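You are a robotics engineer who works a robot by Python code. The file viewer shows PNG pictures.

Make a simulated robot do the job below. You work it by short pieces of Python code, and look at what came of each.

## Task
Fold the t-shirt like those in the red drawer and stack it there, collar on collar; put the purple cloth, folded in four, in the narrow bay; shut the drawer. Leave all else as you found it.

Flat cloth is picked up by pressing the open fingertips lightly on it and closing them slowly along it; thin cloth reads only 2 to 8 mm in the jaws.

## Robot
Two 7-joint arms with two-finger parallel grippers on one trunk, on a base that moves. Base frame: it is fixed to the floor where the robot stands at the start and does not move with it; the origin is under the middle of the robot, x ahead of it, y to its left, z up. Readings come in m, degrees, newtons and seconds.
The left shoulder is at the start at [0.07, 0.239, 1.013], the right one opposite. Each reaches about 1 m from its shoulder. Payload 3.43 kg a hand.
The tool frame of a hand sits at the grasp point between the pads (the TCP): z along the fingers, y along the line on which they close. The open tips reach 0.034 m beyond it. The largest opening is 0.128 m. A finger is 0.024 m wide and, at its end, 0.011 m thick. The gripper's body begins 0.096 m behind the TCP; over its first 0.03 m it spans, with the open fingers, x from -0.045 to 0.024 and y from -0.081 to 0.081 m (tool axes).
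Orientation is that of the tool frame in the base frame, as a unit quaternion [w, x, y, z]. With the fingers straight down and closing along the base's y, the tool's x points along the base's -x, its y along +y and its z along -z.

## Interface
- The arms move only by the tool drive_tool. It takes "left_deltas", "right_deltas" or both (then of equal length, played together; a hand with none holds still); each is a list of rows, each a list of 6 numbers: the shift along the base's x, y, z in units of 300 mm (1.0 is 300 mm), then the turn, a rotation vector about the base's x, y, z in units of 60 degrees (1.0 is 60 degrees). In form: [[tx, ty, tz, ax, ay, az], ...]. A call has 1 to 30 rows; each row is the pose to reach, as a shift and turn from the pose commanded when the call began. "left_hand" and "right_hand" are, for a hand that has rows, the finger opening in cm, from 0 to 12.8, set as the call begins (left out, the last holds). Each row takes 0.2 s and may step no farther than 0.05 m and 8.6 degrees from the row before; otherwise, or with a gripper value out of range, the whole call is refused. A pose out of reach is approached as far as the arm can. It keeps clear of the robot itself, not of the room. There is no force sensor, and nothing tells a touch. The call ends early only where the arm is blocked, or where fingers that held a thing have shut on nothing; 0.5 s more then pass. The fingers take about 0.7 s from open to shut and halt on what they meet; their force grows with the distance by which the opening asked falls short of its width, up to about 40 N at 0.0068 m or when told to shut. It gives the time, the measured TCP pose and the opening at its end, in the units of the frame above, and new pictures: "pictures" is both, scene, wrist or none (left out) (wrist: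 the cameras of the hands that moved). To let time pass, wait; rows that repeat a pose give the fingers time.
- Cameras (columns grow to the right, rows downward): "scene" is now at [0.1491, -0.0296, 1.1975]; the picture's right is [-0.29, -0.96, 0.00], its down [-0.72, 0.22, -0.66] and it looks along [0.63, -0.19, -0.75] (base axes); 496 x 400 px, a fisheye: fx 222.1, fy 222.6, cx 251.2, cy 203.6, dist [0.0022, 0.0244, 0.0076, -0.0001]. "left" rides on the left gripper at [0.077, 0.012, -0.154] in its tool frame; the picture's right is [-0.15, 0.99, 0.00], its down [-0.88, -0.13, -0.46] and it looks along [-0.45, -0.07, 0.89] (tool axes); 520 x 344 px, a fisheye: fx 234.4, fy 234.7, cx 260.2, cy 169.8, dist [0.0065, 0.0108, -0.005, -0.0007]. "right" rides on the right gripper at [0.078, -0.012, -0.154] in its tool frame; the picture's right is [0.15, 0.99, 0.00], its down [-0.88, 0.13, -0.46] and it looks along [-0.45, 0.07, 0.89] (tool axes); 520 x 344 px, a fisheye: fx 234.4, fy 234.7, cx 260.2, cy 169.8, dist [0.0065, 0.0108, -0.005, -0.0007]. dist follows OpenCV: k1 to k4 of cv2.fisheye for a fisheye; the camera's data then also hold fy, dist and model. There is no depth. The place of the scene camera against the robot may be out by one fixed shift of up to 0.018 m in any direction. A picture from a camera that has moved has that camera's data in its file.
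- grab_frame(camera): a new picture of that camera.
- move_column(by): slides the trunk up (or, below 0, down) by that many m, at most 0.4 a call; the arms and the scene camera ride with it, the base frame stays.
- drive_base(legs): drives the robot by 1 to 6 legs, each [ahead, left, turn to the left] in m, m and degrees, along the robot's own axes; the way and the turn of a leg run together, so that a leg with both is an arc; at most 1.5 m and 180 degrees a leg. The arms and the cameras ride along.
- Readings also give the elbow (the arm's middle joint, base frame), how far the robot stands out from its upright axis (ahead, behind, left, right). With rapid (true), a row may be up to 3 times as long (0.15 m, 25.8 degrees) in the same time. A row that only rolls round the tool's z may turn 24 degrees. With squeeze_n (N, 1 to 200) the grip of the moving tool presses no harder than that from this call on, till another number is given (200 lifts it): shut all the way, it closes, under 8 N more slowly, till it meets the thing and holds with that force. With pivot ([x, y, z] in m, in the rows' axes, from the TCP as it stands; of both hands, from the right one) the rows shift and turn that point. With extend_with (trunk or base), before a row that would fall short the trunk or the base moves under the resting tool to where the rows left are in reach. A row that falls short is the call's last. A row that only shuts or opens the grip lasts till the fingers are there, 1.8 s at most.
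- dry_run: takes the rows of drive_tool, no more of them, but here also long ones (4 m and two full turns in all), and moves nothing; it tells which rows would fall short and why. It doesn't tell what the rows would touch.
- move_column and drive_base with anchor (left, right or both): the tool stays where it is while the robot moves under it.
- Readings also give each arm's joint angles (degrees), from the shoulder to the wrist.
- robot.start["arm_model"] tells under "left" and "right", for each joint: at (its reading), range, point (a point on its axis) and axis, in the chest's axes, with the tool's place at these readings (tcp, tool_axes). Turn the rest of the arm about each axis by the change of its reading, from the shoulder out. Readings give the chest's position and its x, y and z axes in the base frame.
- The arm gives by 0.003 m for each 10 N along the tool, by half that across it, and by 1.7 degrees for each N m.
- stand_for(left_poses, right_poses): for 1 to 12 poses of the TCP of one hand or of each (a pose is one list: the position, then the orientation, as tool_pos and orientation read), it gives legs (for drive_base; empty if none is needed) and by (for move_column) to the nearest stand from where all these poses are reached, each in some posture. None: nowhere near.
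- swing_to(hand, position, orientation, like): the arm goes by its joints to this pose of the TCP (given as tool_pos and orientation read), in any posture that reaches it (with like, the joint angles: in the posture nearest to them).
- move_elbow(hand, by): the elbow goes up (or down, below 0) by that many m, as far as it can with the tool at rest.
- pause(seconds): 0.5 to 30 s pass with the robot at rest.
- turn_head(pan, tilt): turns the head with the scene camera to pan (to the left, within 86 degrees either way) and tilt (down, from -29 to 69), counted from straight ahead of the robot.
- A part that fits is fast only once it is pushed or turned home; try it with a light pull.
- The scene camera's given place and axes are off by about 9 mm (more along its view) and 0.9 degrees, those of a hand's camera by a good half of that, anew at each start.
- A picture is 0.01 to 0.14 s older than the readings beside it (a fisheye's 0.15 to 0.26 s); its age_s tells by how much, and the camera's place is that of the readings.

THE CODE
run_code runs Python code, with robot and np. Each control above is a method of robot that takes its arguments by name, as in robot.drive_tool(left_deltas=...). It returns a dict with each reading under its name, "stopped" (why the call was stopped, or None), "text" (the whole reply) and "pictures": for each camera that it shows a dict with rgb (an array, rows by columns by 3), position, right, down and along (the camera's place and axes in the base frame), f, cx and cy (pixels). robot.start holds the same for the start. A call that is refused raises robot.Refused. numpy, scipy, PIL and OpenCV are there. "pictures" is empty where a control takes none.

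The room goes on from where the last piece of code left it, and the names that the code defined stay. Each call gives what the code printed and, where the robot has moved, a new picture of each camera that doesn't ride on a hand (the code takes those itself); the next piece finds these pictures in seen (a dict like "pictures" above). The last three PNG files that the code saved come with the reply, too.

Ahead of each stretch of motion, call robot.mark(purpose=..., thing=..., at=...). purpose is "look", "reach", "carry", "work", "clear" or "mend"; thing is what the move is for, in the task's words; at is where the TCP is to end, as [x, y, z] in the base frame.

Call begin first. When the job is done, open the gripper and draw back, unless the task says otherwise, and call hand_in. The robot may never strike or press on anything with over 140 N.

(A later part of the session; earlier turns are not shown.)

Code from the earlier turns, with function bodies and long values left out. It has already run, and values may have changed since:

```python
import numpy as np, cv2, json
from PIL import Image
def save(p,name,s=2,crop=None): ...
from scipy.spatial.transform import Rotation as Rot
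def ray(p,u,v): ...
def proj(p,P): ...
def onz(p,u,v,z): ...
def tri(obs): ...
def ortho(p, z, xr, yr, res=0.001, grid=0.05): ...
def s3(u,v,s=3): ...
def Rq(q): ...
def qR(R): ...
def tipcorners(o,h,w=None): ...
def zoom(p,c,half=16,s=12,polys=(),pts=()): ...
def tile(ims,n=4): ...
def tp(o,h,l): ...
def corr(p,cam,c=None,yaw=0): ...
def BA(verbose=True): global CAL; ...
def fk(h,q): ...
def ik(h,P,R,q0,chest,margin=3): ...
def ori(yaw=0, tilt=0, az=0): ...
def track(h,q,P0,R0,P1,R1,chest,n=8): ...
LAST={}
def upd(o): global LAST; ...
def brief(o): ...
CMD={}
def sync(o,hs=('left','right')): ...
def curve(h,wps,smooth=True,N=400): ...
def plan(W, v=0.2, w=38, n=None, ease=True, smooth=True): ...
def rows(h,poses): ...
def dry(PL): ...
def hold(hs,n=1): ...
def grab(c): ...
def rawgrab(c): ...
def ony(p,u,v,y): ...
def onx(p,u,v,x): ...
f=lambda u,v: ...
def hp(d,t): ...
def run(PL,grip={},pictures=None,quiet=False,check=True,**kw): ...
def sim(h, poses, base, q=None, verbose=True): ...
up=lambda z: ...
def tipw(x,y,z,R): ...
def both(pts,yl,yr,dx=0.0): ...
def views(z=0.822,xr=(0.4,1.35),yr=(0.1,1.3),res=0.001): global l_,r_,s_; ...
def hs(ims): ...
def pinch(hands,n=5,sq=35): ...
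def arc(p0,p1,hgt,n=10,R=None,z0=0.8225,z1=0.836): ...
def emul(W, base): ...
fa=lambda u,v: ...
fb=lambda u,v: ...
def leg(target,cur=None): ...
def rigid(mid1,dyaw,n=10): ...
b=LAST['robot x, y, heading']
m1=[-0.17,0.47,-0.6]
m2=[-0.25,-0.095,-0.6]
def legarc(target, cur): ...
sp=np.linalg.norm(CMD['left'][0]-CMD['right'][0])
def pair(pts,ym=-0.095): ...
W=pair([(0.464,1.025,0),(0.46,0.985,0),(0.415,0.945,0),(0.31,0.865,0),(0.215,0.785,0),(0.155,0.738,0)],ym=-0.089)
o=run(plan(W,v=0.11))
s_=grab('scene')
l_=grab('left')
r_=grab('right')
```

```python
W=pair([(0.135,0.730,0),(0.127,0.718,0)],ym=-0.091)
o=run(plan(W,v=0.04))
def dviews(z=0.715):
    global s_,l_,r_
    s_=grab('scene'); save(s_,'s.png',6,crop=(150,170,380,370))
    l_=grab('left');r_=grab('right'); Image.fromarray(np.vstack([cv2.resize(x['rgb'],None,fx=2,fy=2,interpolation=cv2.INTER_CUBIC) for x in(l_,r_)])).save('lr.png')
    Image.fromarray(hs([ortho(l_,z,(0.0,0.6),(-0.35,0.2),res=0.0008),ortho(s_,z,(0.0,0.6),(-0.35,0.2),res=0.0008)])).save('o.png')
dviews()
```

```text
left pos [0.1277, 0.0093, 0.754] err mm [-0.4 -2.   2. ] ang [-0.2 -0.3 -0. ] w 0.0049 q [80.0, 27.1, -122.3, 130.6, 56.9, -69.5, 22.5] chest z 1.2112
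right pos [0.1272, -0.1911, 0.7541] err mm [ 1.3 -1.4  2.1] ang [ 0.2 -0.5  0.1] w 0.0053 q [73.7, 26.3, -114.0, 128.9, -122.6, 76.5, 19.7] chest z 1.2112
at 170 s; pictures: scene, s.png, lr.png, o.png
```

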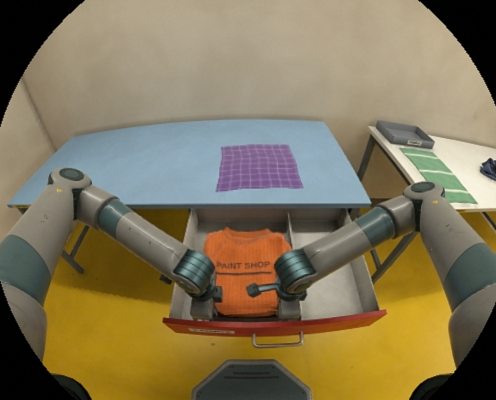

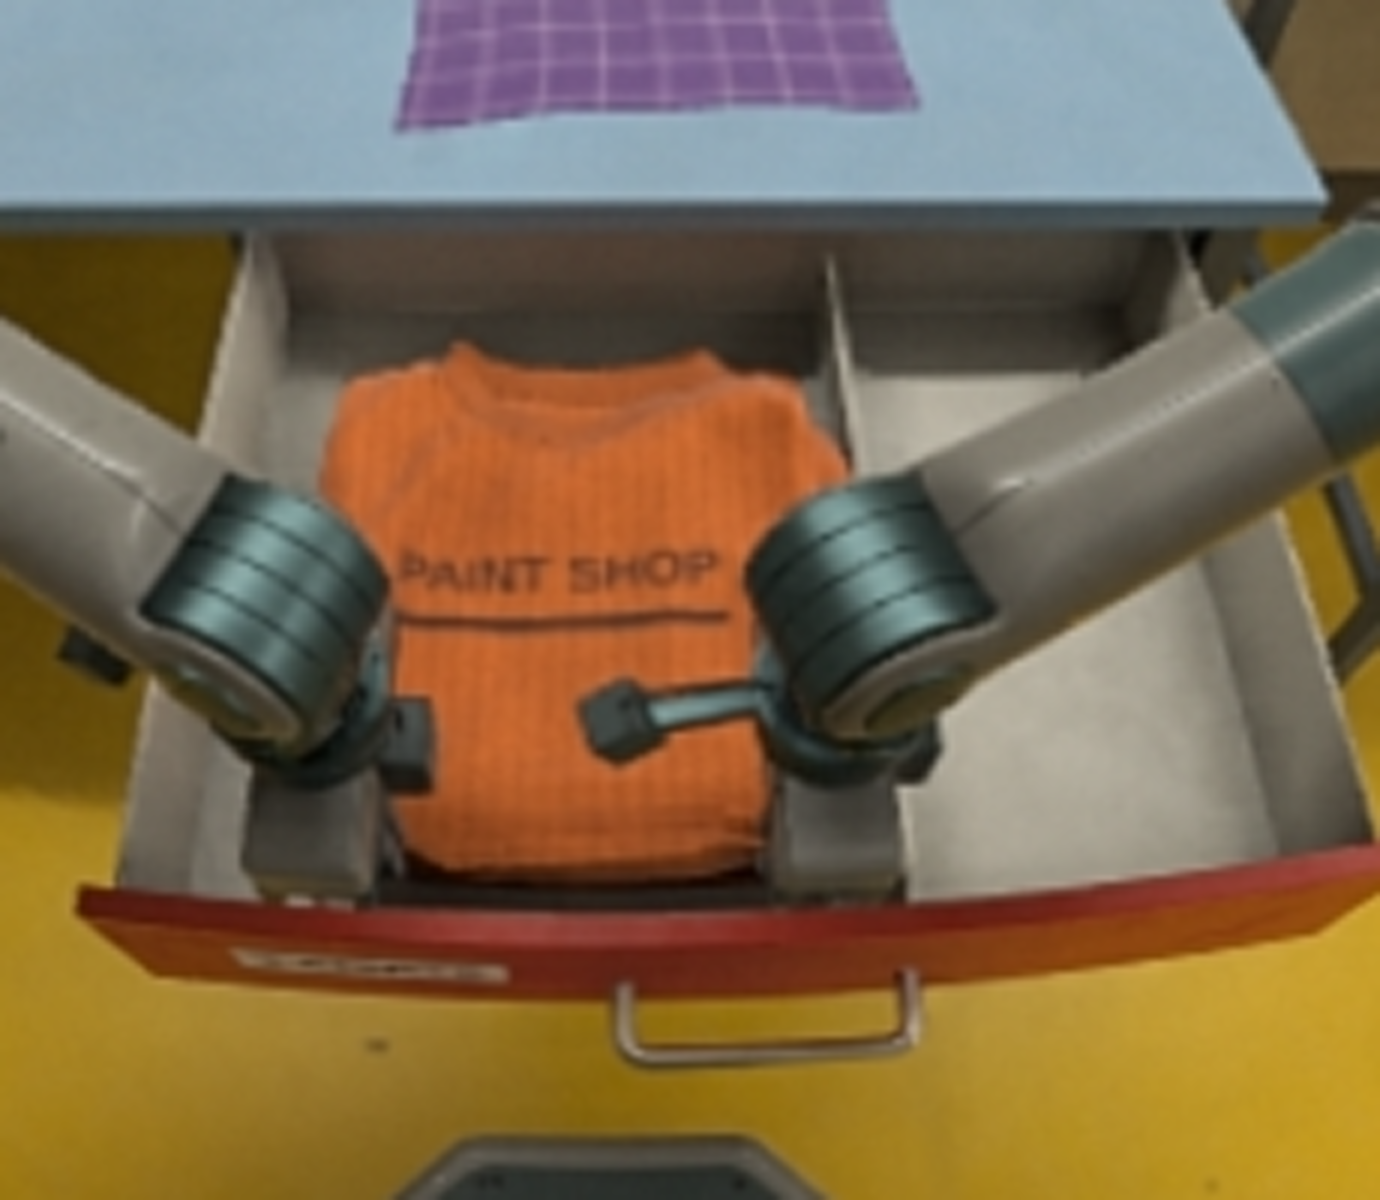

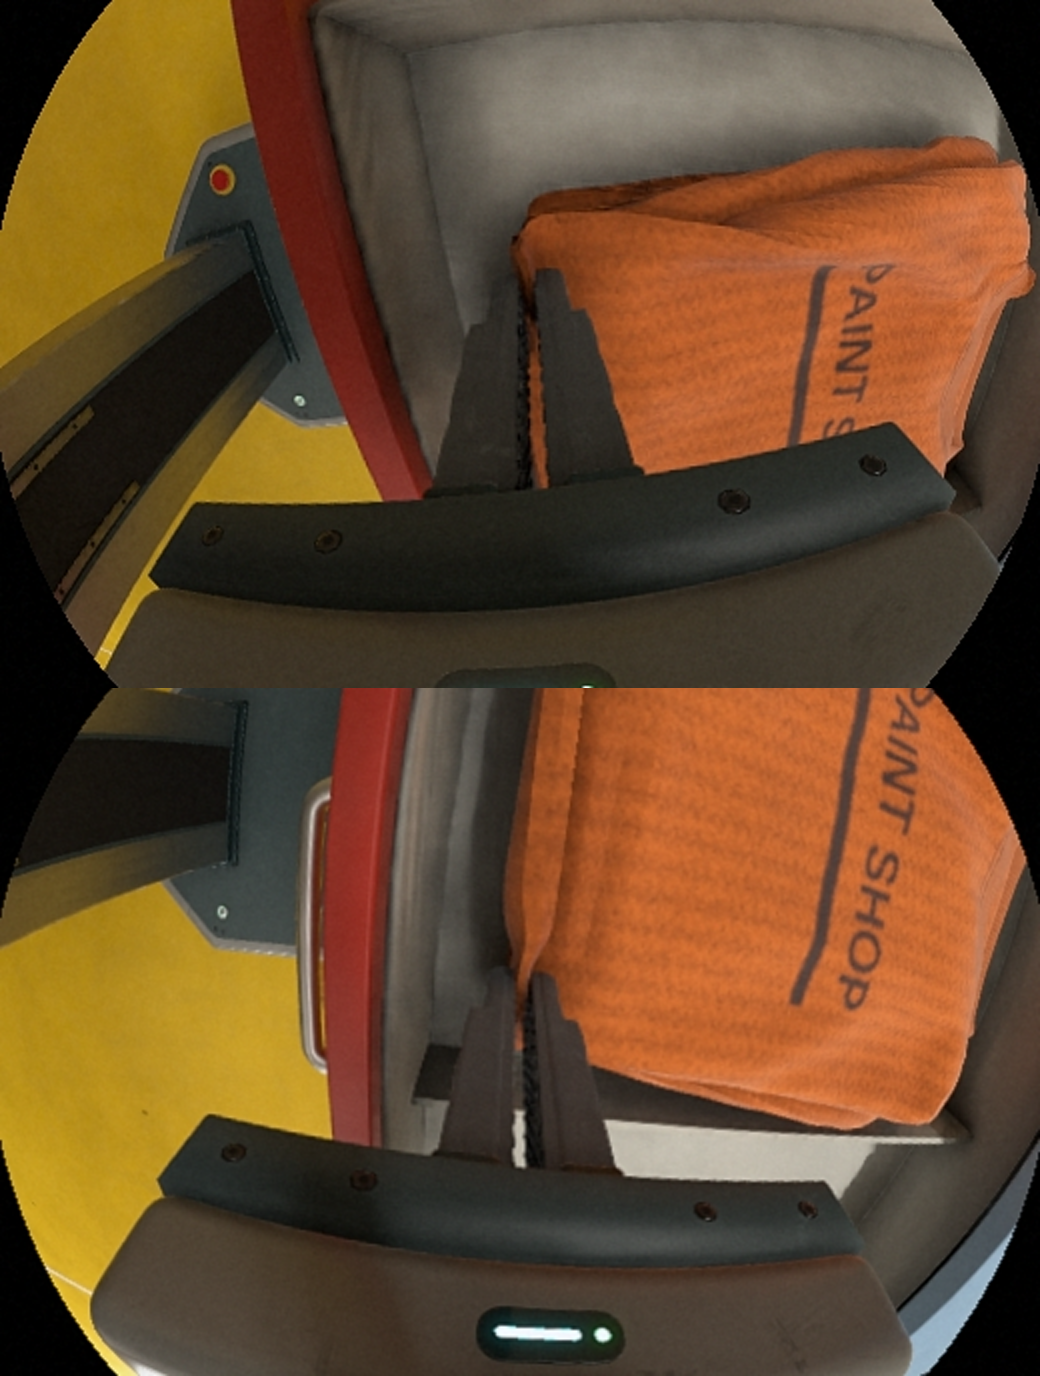

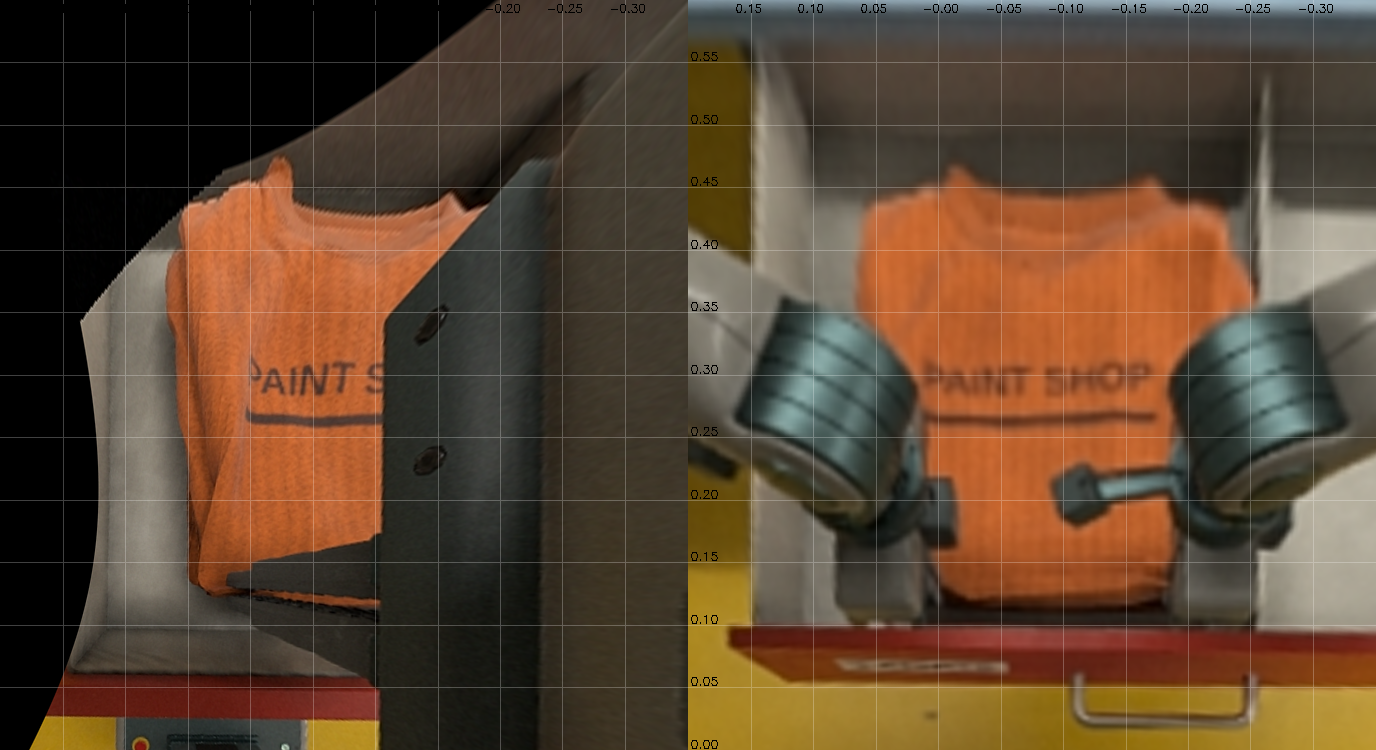

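```python
robot.mark(purpose="clear",thing="t-shirt",at=[0.30,0.04,0.96])
W={'left':[(CMD['left'][0]+[0,0,0.02],None),(CMD['left'][0]+[0.01,0,0.09],None),(np.array([0.33,0.03,0.97]),ori(-90))],
   'right':[(CMD['right'][0]+[0,0,0.02],None),(CMD['right'][0]+[0.01,0,0.09],None),(np.array([0.33,-0.25,0.97]),ori(-90))]}
PL=plan(W,v=0.16); PL={h:[(CMD[h][0]+up(0.002),CMD[h][1])]*2+PL[h] for h in PL}
o=run(PL,grip={'left':2.6,'right':2.6})
dviews()
Image.fromarray(hs([ortho(l_,0.72,(0.05,0.55),(-0.3,0.12),res=0.0006),ortho(r_,0.72,(0.05,0.55),(-0.3,0.12),res=0.0006)])).save('o.png')
```

```text
left pos [0.3289, 0.0283, 0.9705] err mm [-1.1 -1.7  0.5] ang [ 0.1 -0.1 -0.2] w 0.026 q [103.7, 31.7, -109.0, 108.6, 97.1, -75.4, -15.3] chest z 1.2103
right pos [0.3302, -0.2521, 0.9692] err mm [ 0.2 -2.1 -0.8] ang [-0.   0.2 -0. ] w 0.0264 q [96.6, 34.6, -99.5, 107.9, -86.7, 82.9, -18.0] chest z 1.2103
at 174 s; pictures: scene, s.png, lr.png, o.png
```

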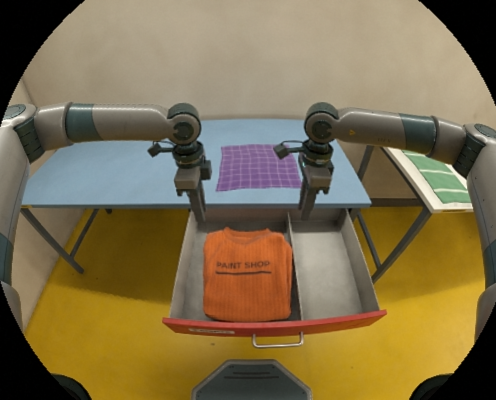

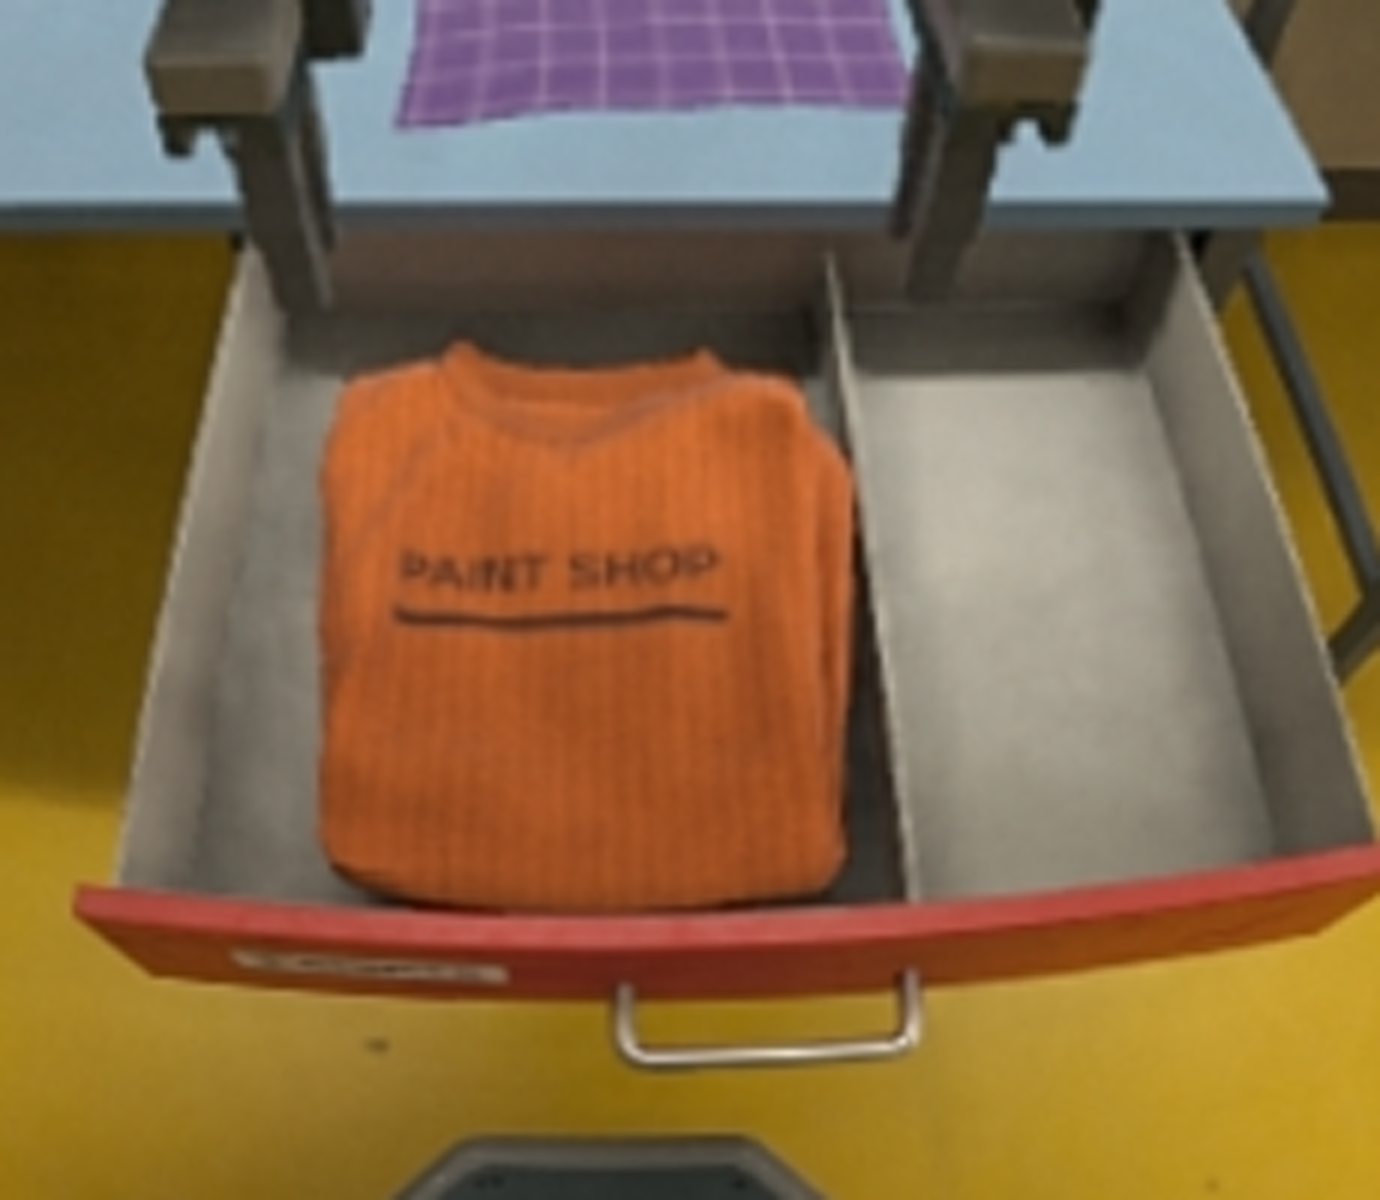

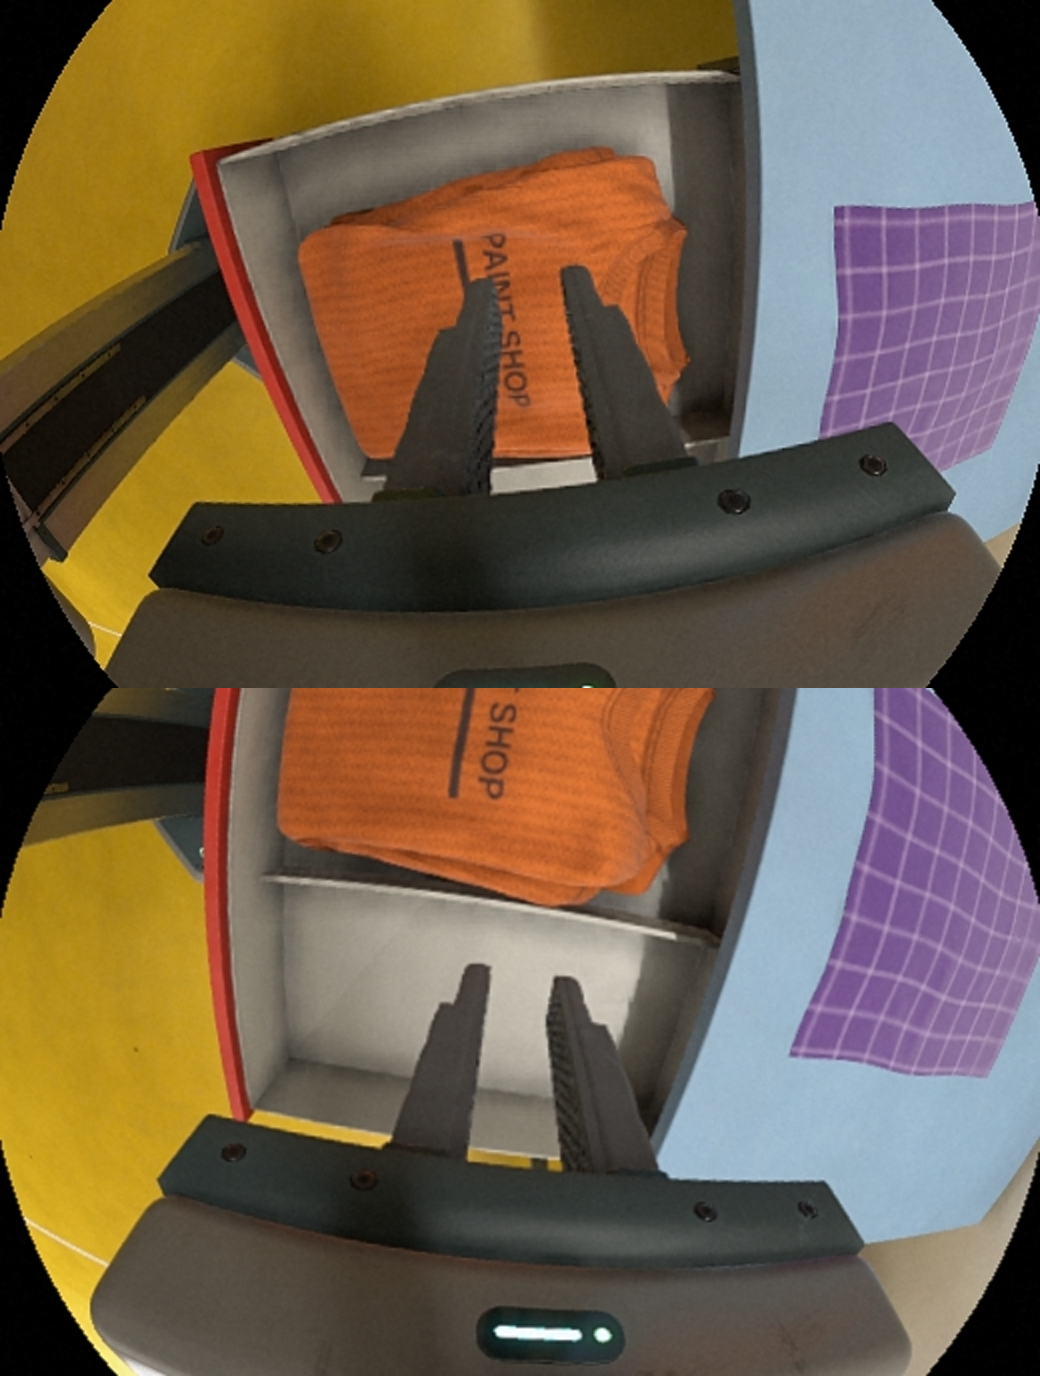

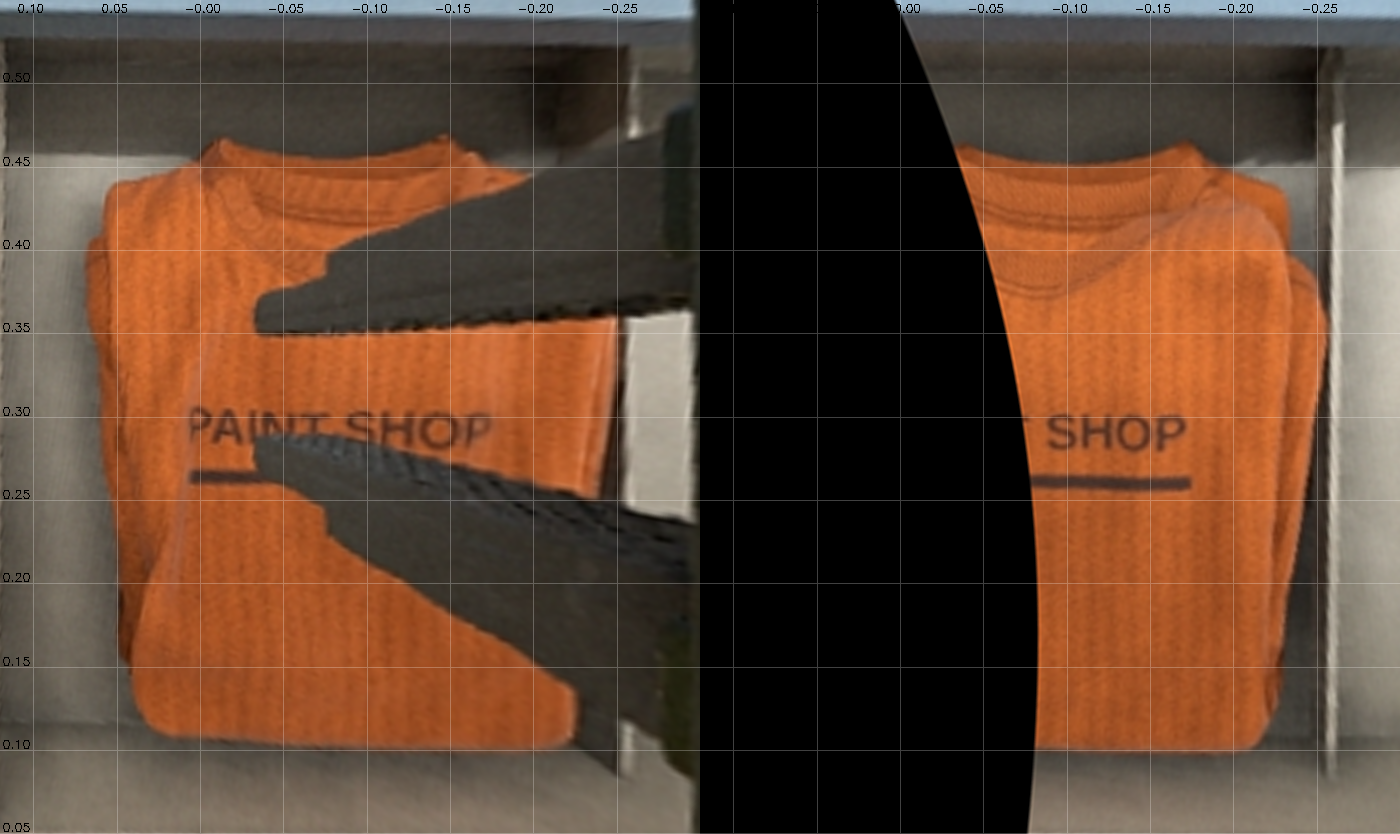

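```python
SD,LD,RDp=s_,l_,r_
save(l_,'a.png',6,crop=(135,55,365,250)); save(r_,'b.png',6,crop=(125,0,375,135))
fs=lambda u,v:(150+s3(u,v,6)[0],170+s3(u,v,6)[1]); fl=lambda u,v:s3(u,v,2); fr=lambda u,v:s3(u,v-688,2)
print('bar L',tri([(s_,*fs(396,612)),(l_,*fl(458,240))]))
print('bar R',tri([(s_,*fs(728,615)),(r_,*fr(454,797))]))
print('L shoulder',tri([(s_,*fs(345,383)),(l_,*fl(650,159))]))
print('L collar tip',tri([(s_,*fs(460,342)),(l_,*fl(685,231))]))
print('hem R',tri([(s_,*fs(851,478)),(r_,*fr(575,904))]))
print('hem L',tri([(s_,*fs(323,465)),(l_,*fl(598,147))]))
print('R shoulder',tri([(s_,*fs(792,385)),(r_,*fr(640,870))]))
print('near R corner',tri([(s_,*fs(840,880)),(r_,*fr(282,835)),(l_,*fl(368,456))]))
print('divider front',tri([(r_,*fr(264,877)),(l_,*fl(361,477))]))
```

```text
bar L (array([0.2656, 0.0083, 0.7252]), [0.0013, 0.0013])
bar R (array([ 0.2623, -0.1733,  0.7239]), [0.0005, 0.0005])
L shoulder (array([0.438 , 0.0557, 0.7115]), [0.0038, 0.0038])
L collar tip (array([ 0.4672, -0.0145,  0.7142]), [0.0007, 0.0007])
hem R (array([ 0.3851, -0.2618,  0.6703]), [0.0017, 0.0017])
hem L (array([0.398 , 0.0694, 0.6778]), [0.0054, 0.0054])
R shoulder (array([ 0.4284, -0.2176,  0.7151]), [0.0074, 0.0074])
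near R corner (array([ 0.1081, -0.2181,  0.7236]), [0.0015, 0.0013, 0.0004])
divider front (array([ 0.0813, -0.2594,  0.7121]), [0.0011, 0.0011])
at 174 s; pictures: a.png, b.png
```

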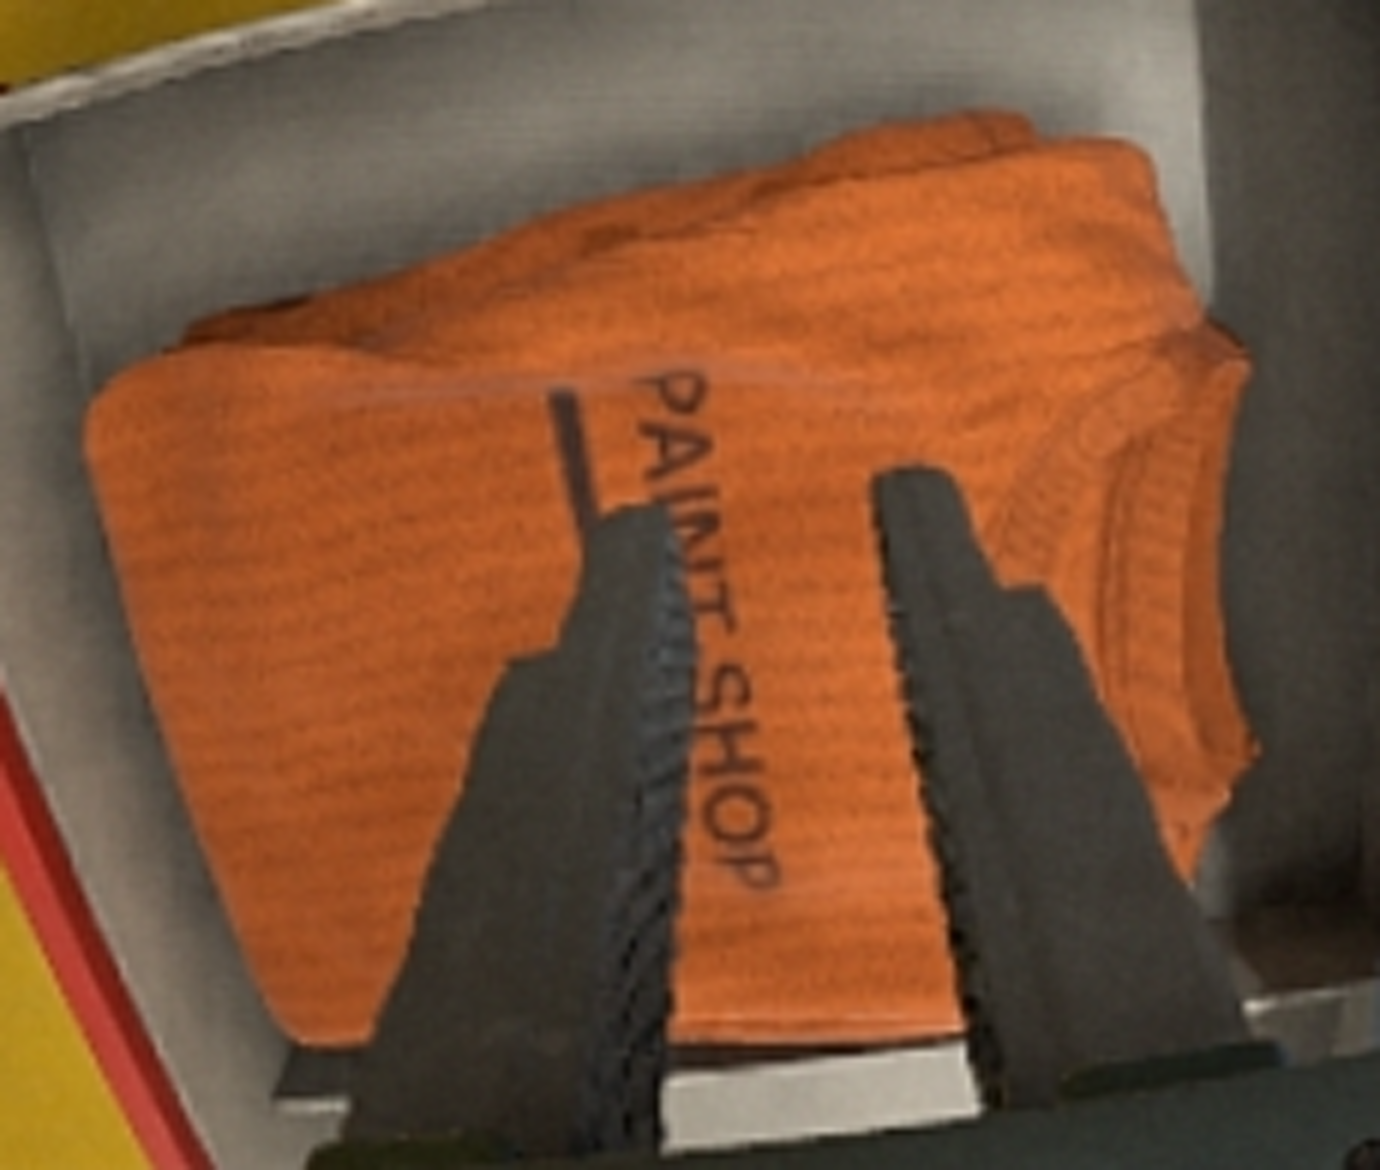

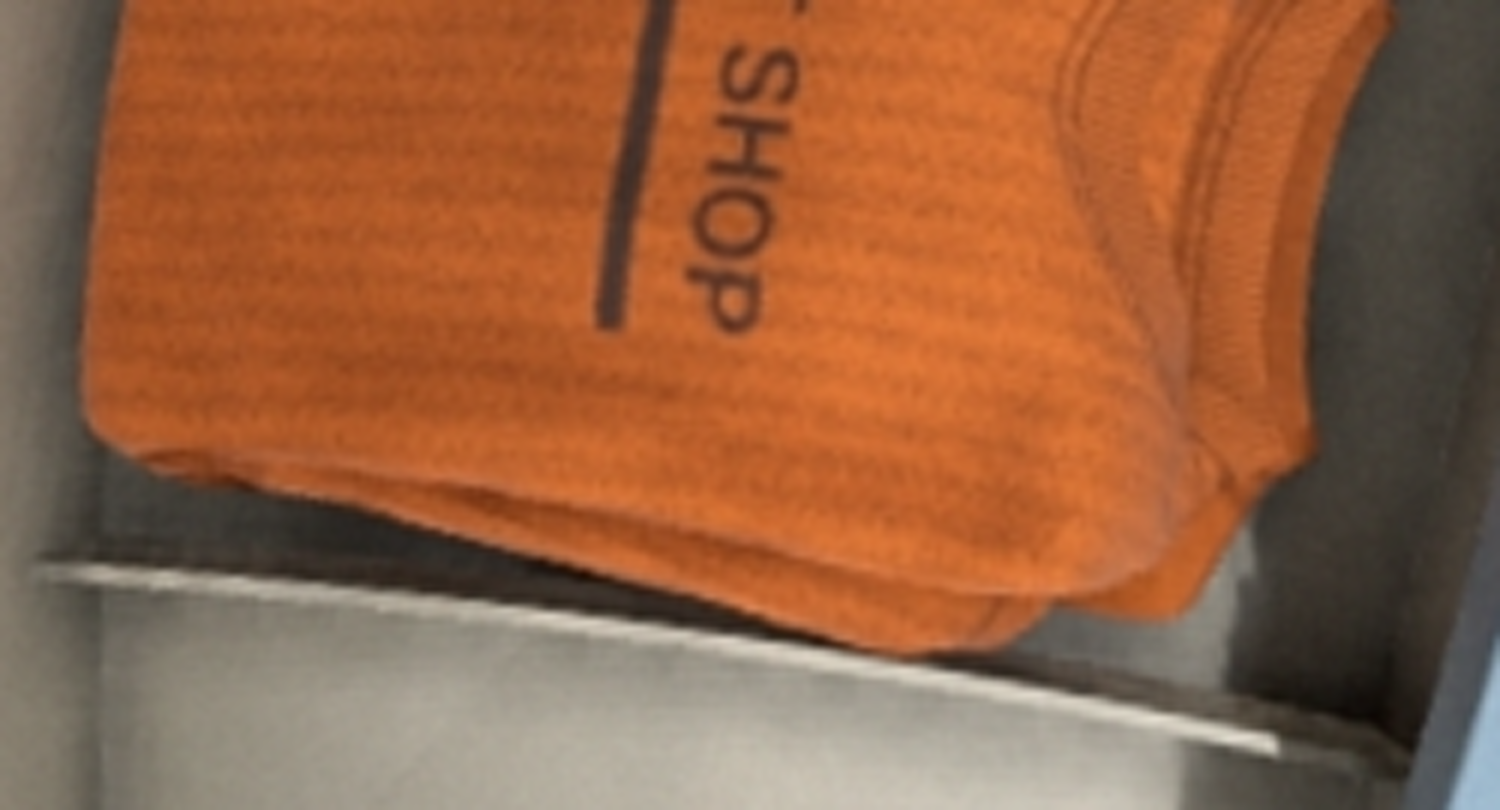

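```python
R0y=ori(-0.6); RLy=ori(-90.6)
wr=0.06
def rt(x,face,z): return tipw(x,face-0.011-wr/2,z,R0y)
def lt(face,z): return tipw(0.335,face+0.012,z,RLy)
W={'left':[lt(0.081,0.82),lt(0.081,0.755)],'right':[rt(0.22,-0.240,0.82),rt(0.21,-0.240,0.745)]}
robot.mark(purpose="reach",thing="t-shirt",at=list(W['right'][-1][0]))
o=run(plan(W),grip={'left':9.5,'right':wr*100})
dviews()
Image.fromarray(hs([ortho(l_,0.705,(0.1,0.5),(-0.1,0.16),res=0.0005),ortho(r_,0.705,(0.1,0.5),(-0.38,-0.12),res=0.0005)])).save('o.png')
```

```text
left pos [0.3343, 0.0908, 0.7892] err mm [-0.7 -2.2  0.2] ang [ 0.2  0.1 -0. ] w 0.095 q [88.5, 35.4, -116.8, 102.7, 81.8, -63.4, -20.3] chest z 1.2072
right pos [0.2099, -0.2829, 0.7784] err mm [-0.1 -1.9 -0.6] ang [0.2 0.1 0.1] w 0.0604 q [80.0, 40.3, -111.5, 123.0, -112.7, 71.3, -92.2] chest z 1.2072
at 178 s; pictures: scene, s.png, lr.png, o.png
```

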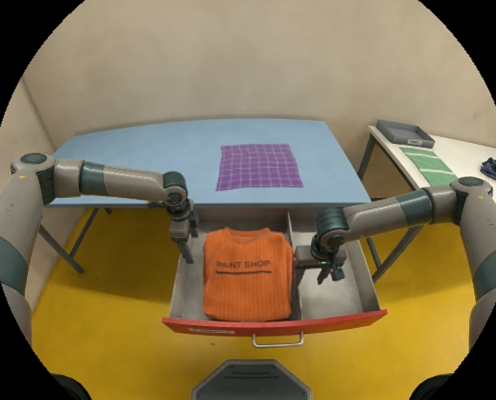

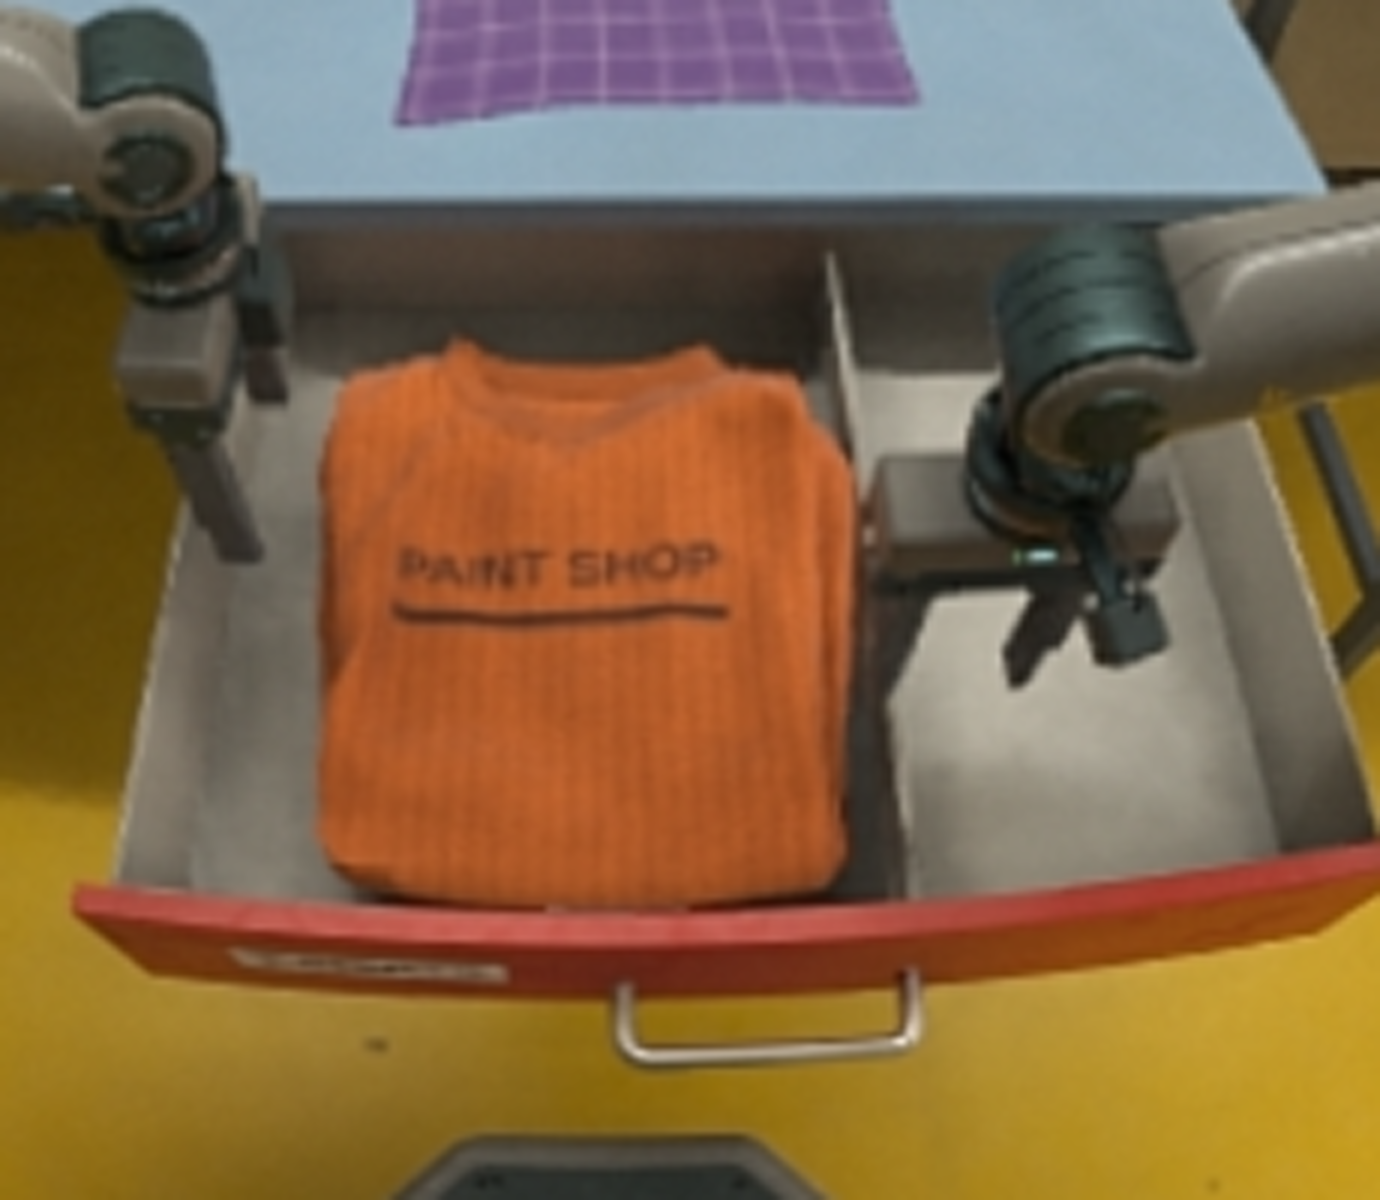

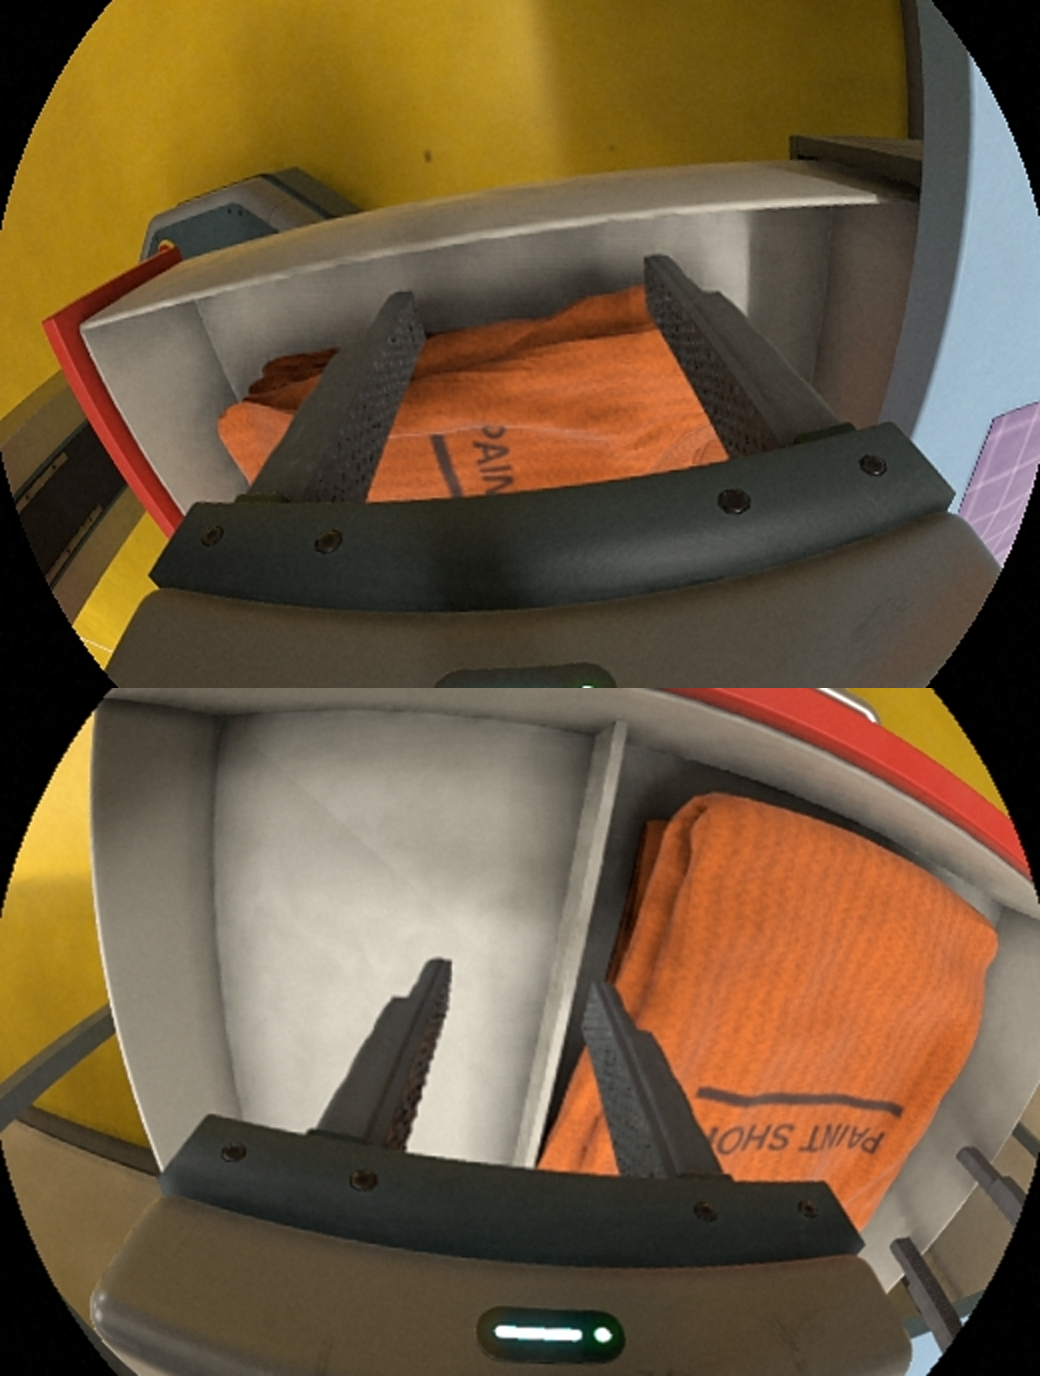

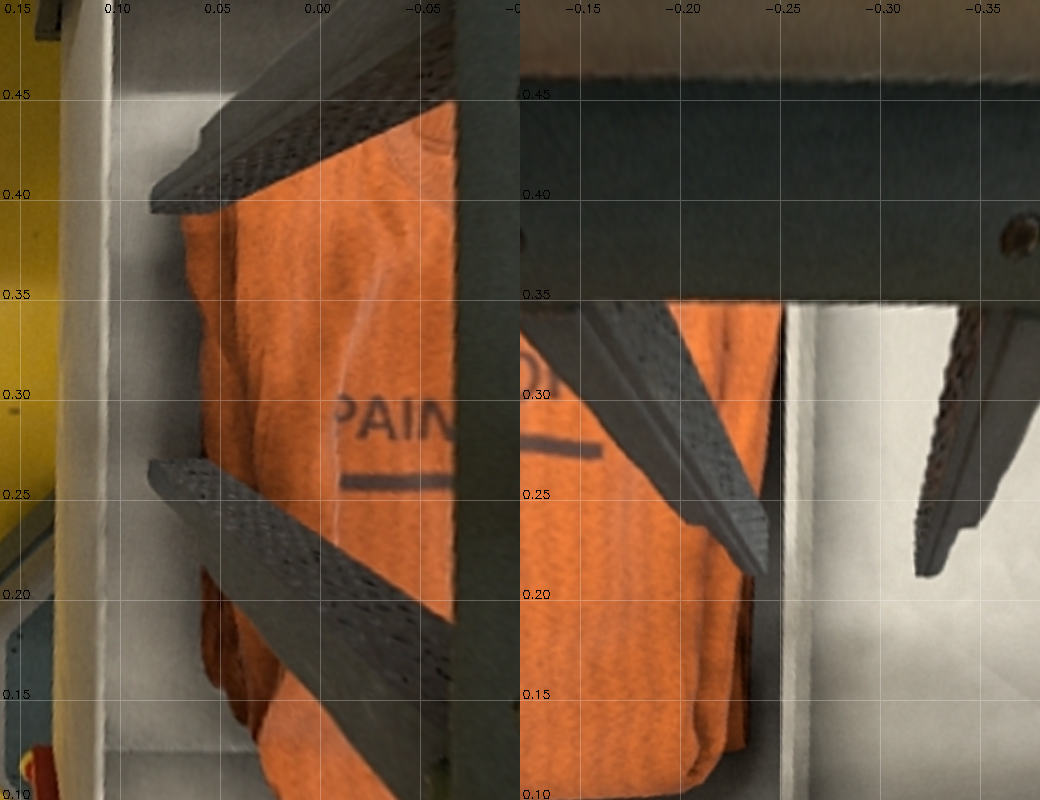

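```python
robot.mark(purpose="work",thing="t-shirt",at=list(rt(0.37,-0.222,0.70)[0]))
W={'left':[lt(0.083,0.725),lt(0.083,0.688),lt(0.078,0.682),lt(0.050,0.683),lt(0.046,0.698),lt(0.037,0.702)],
   'right':[rt(0.20,-0.2372,0.725),rt(0.205,-0.2372,0.693),rt(0.29,-0.2345,0.693),rt(0.365,-0.234,0.694),rt(0.372,-0.230,0.699),rt(0.374,-0.220,0.702)]}
o=run(plan(W,v=0.07))
dviews()
Image.fromarray(ortho(s_,0.712,(0.05,0.55),(-0.35,0.15),res=0.0006)).save('o.png')
```

```text
left pos [0.3346, 0.0471, 0.7366] err mm [-0.4 -1.9  0.6] ang [ 0.3 -0.   0.1] w 0.095 q [82.8, 28.6, -117.3, 97.0, 78.3, -60.8, -16.6] chest z 1.2099
right pos [0.3749, -0.2629, 0.7354] err mm [ 0.9 -1.9 -0.6] ang [-0.1  0.1  0.1] w 0.0602 q [78.1, 28.2, -108.8, 87.8, -100.7, 65.5, -116.4] chest z 1.2099
at 182 s; pictures: scene, s.png, lr.png, o.png
```

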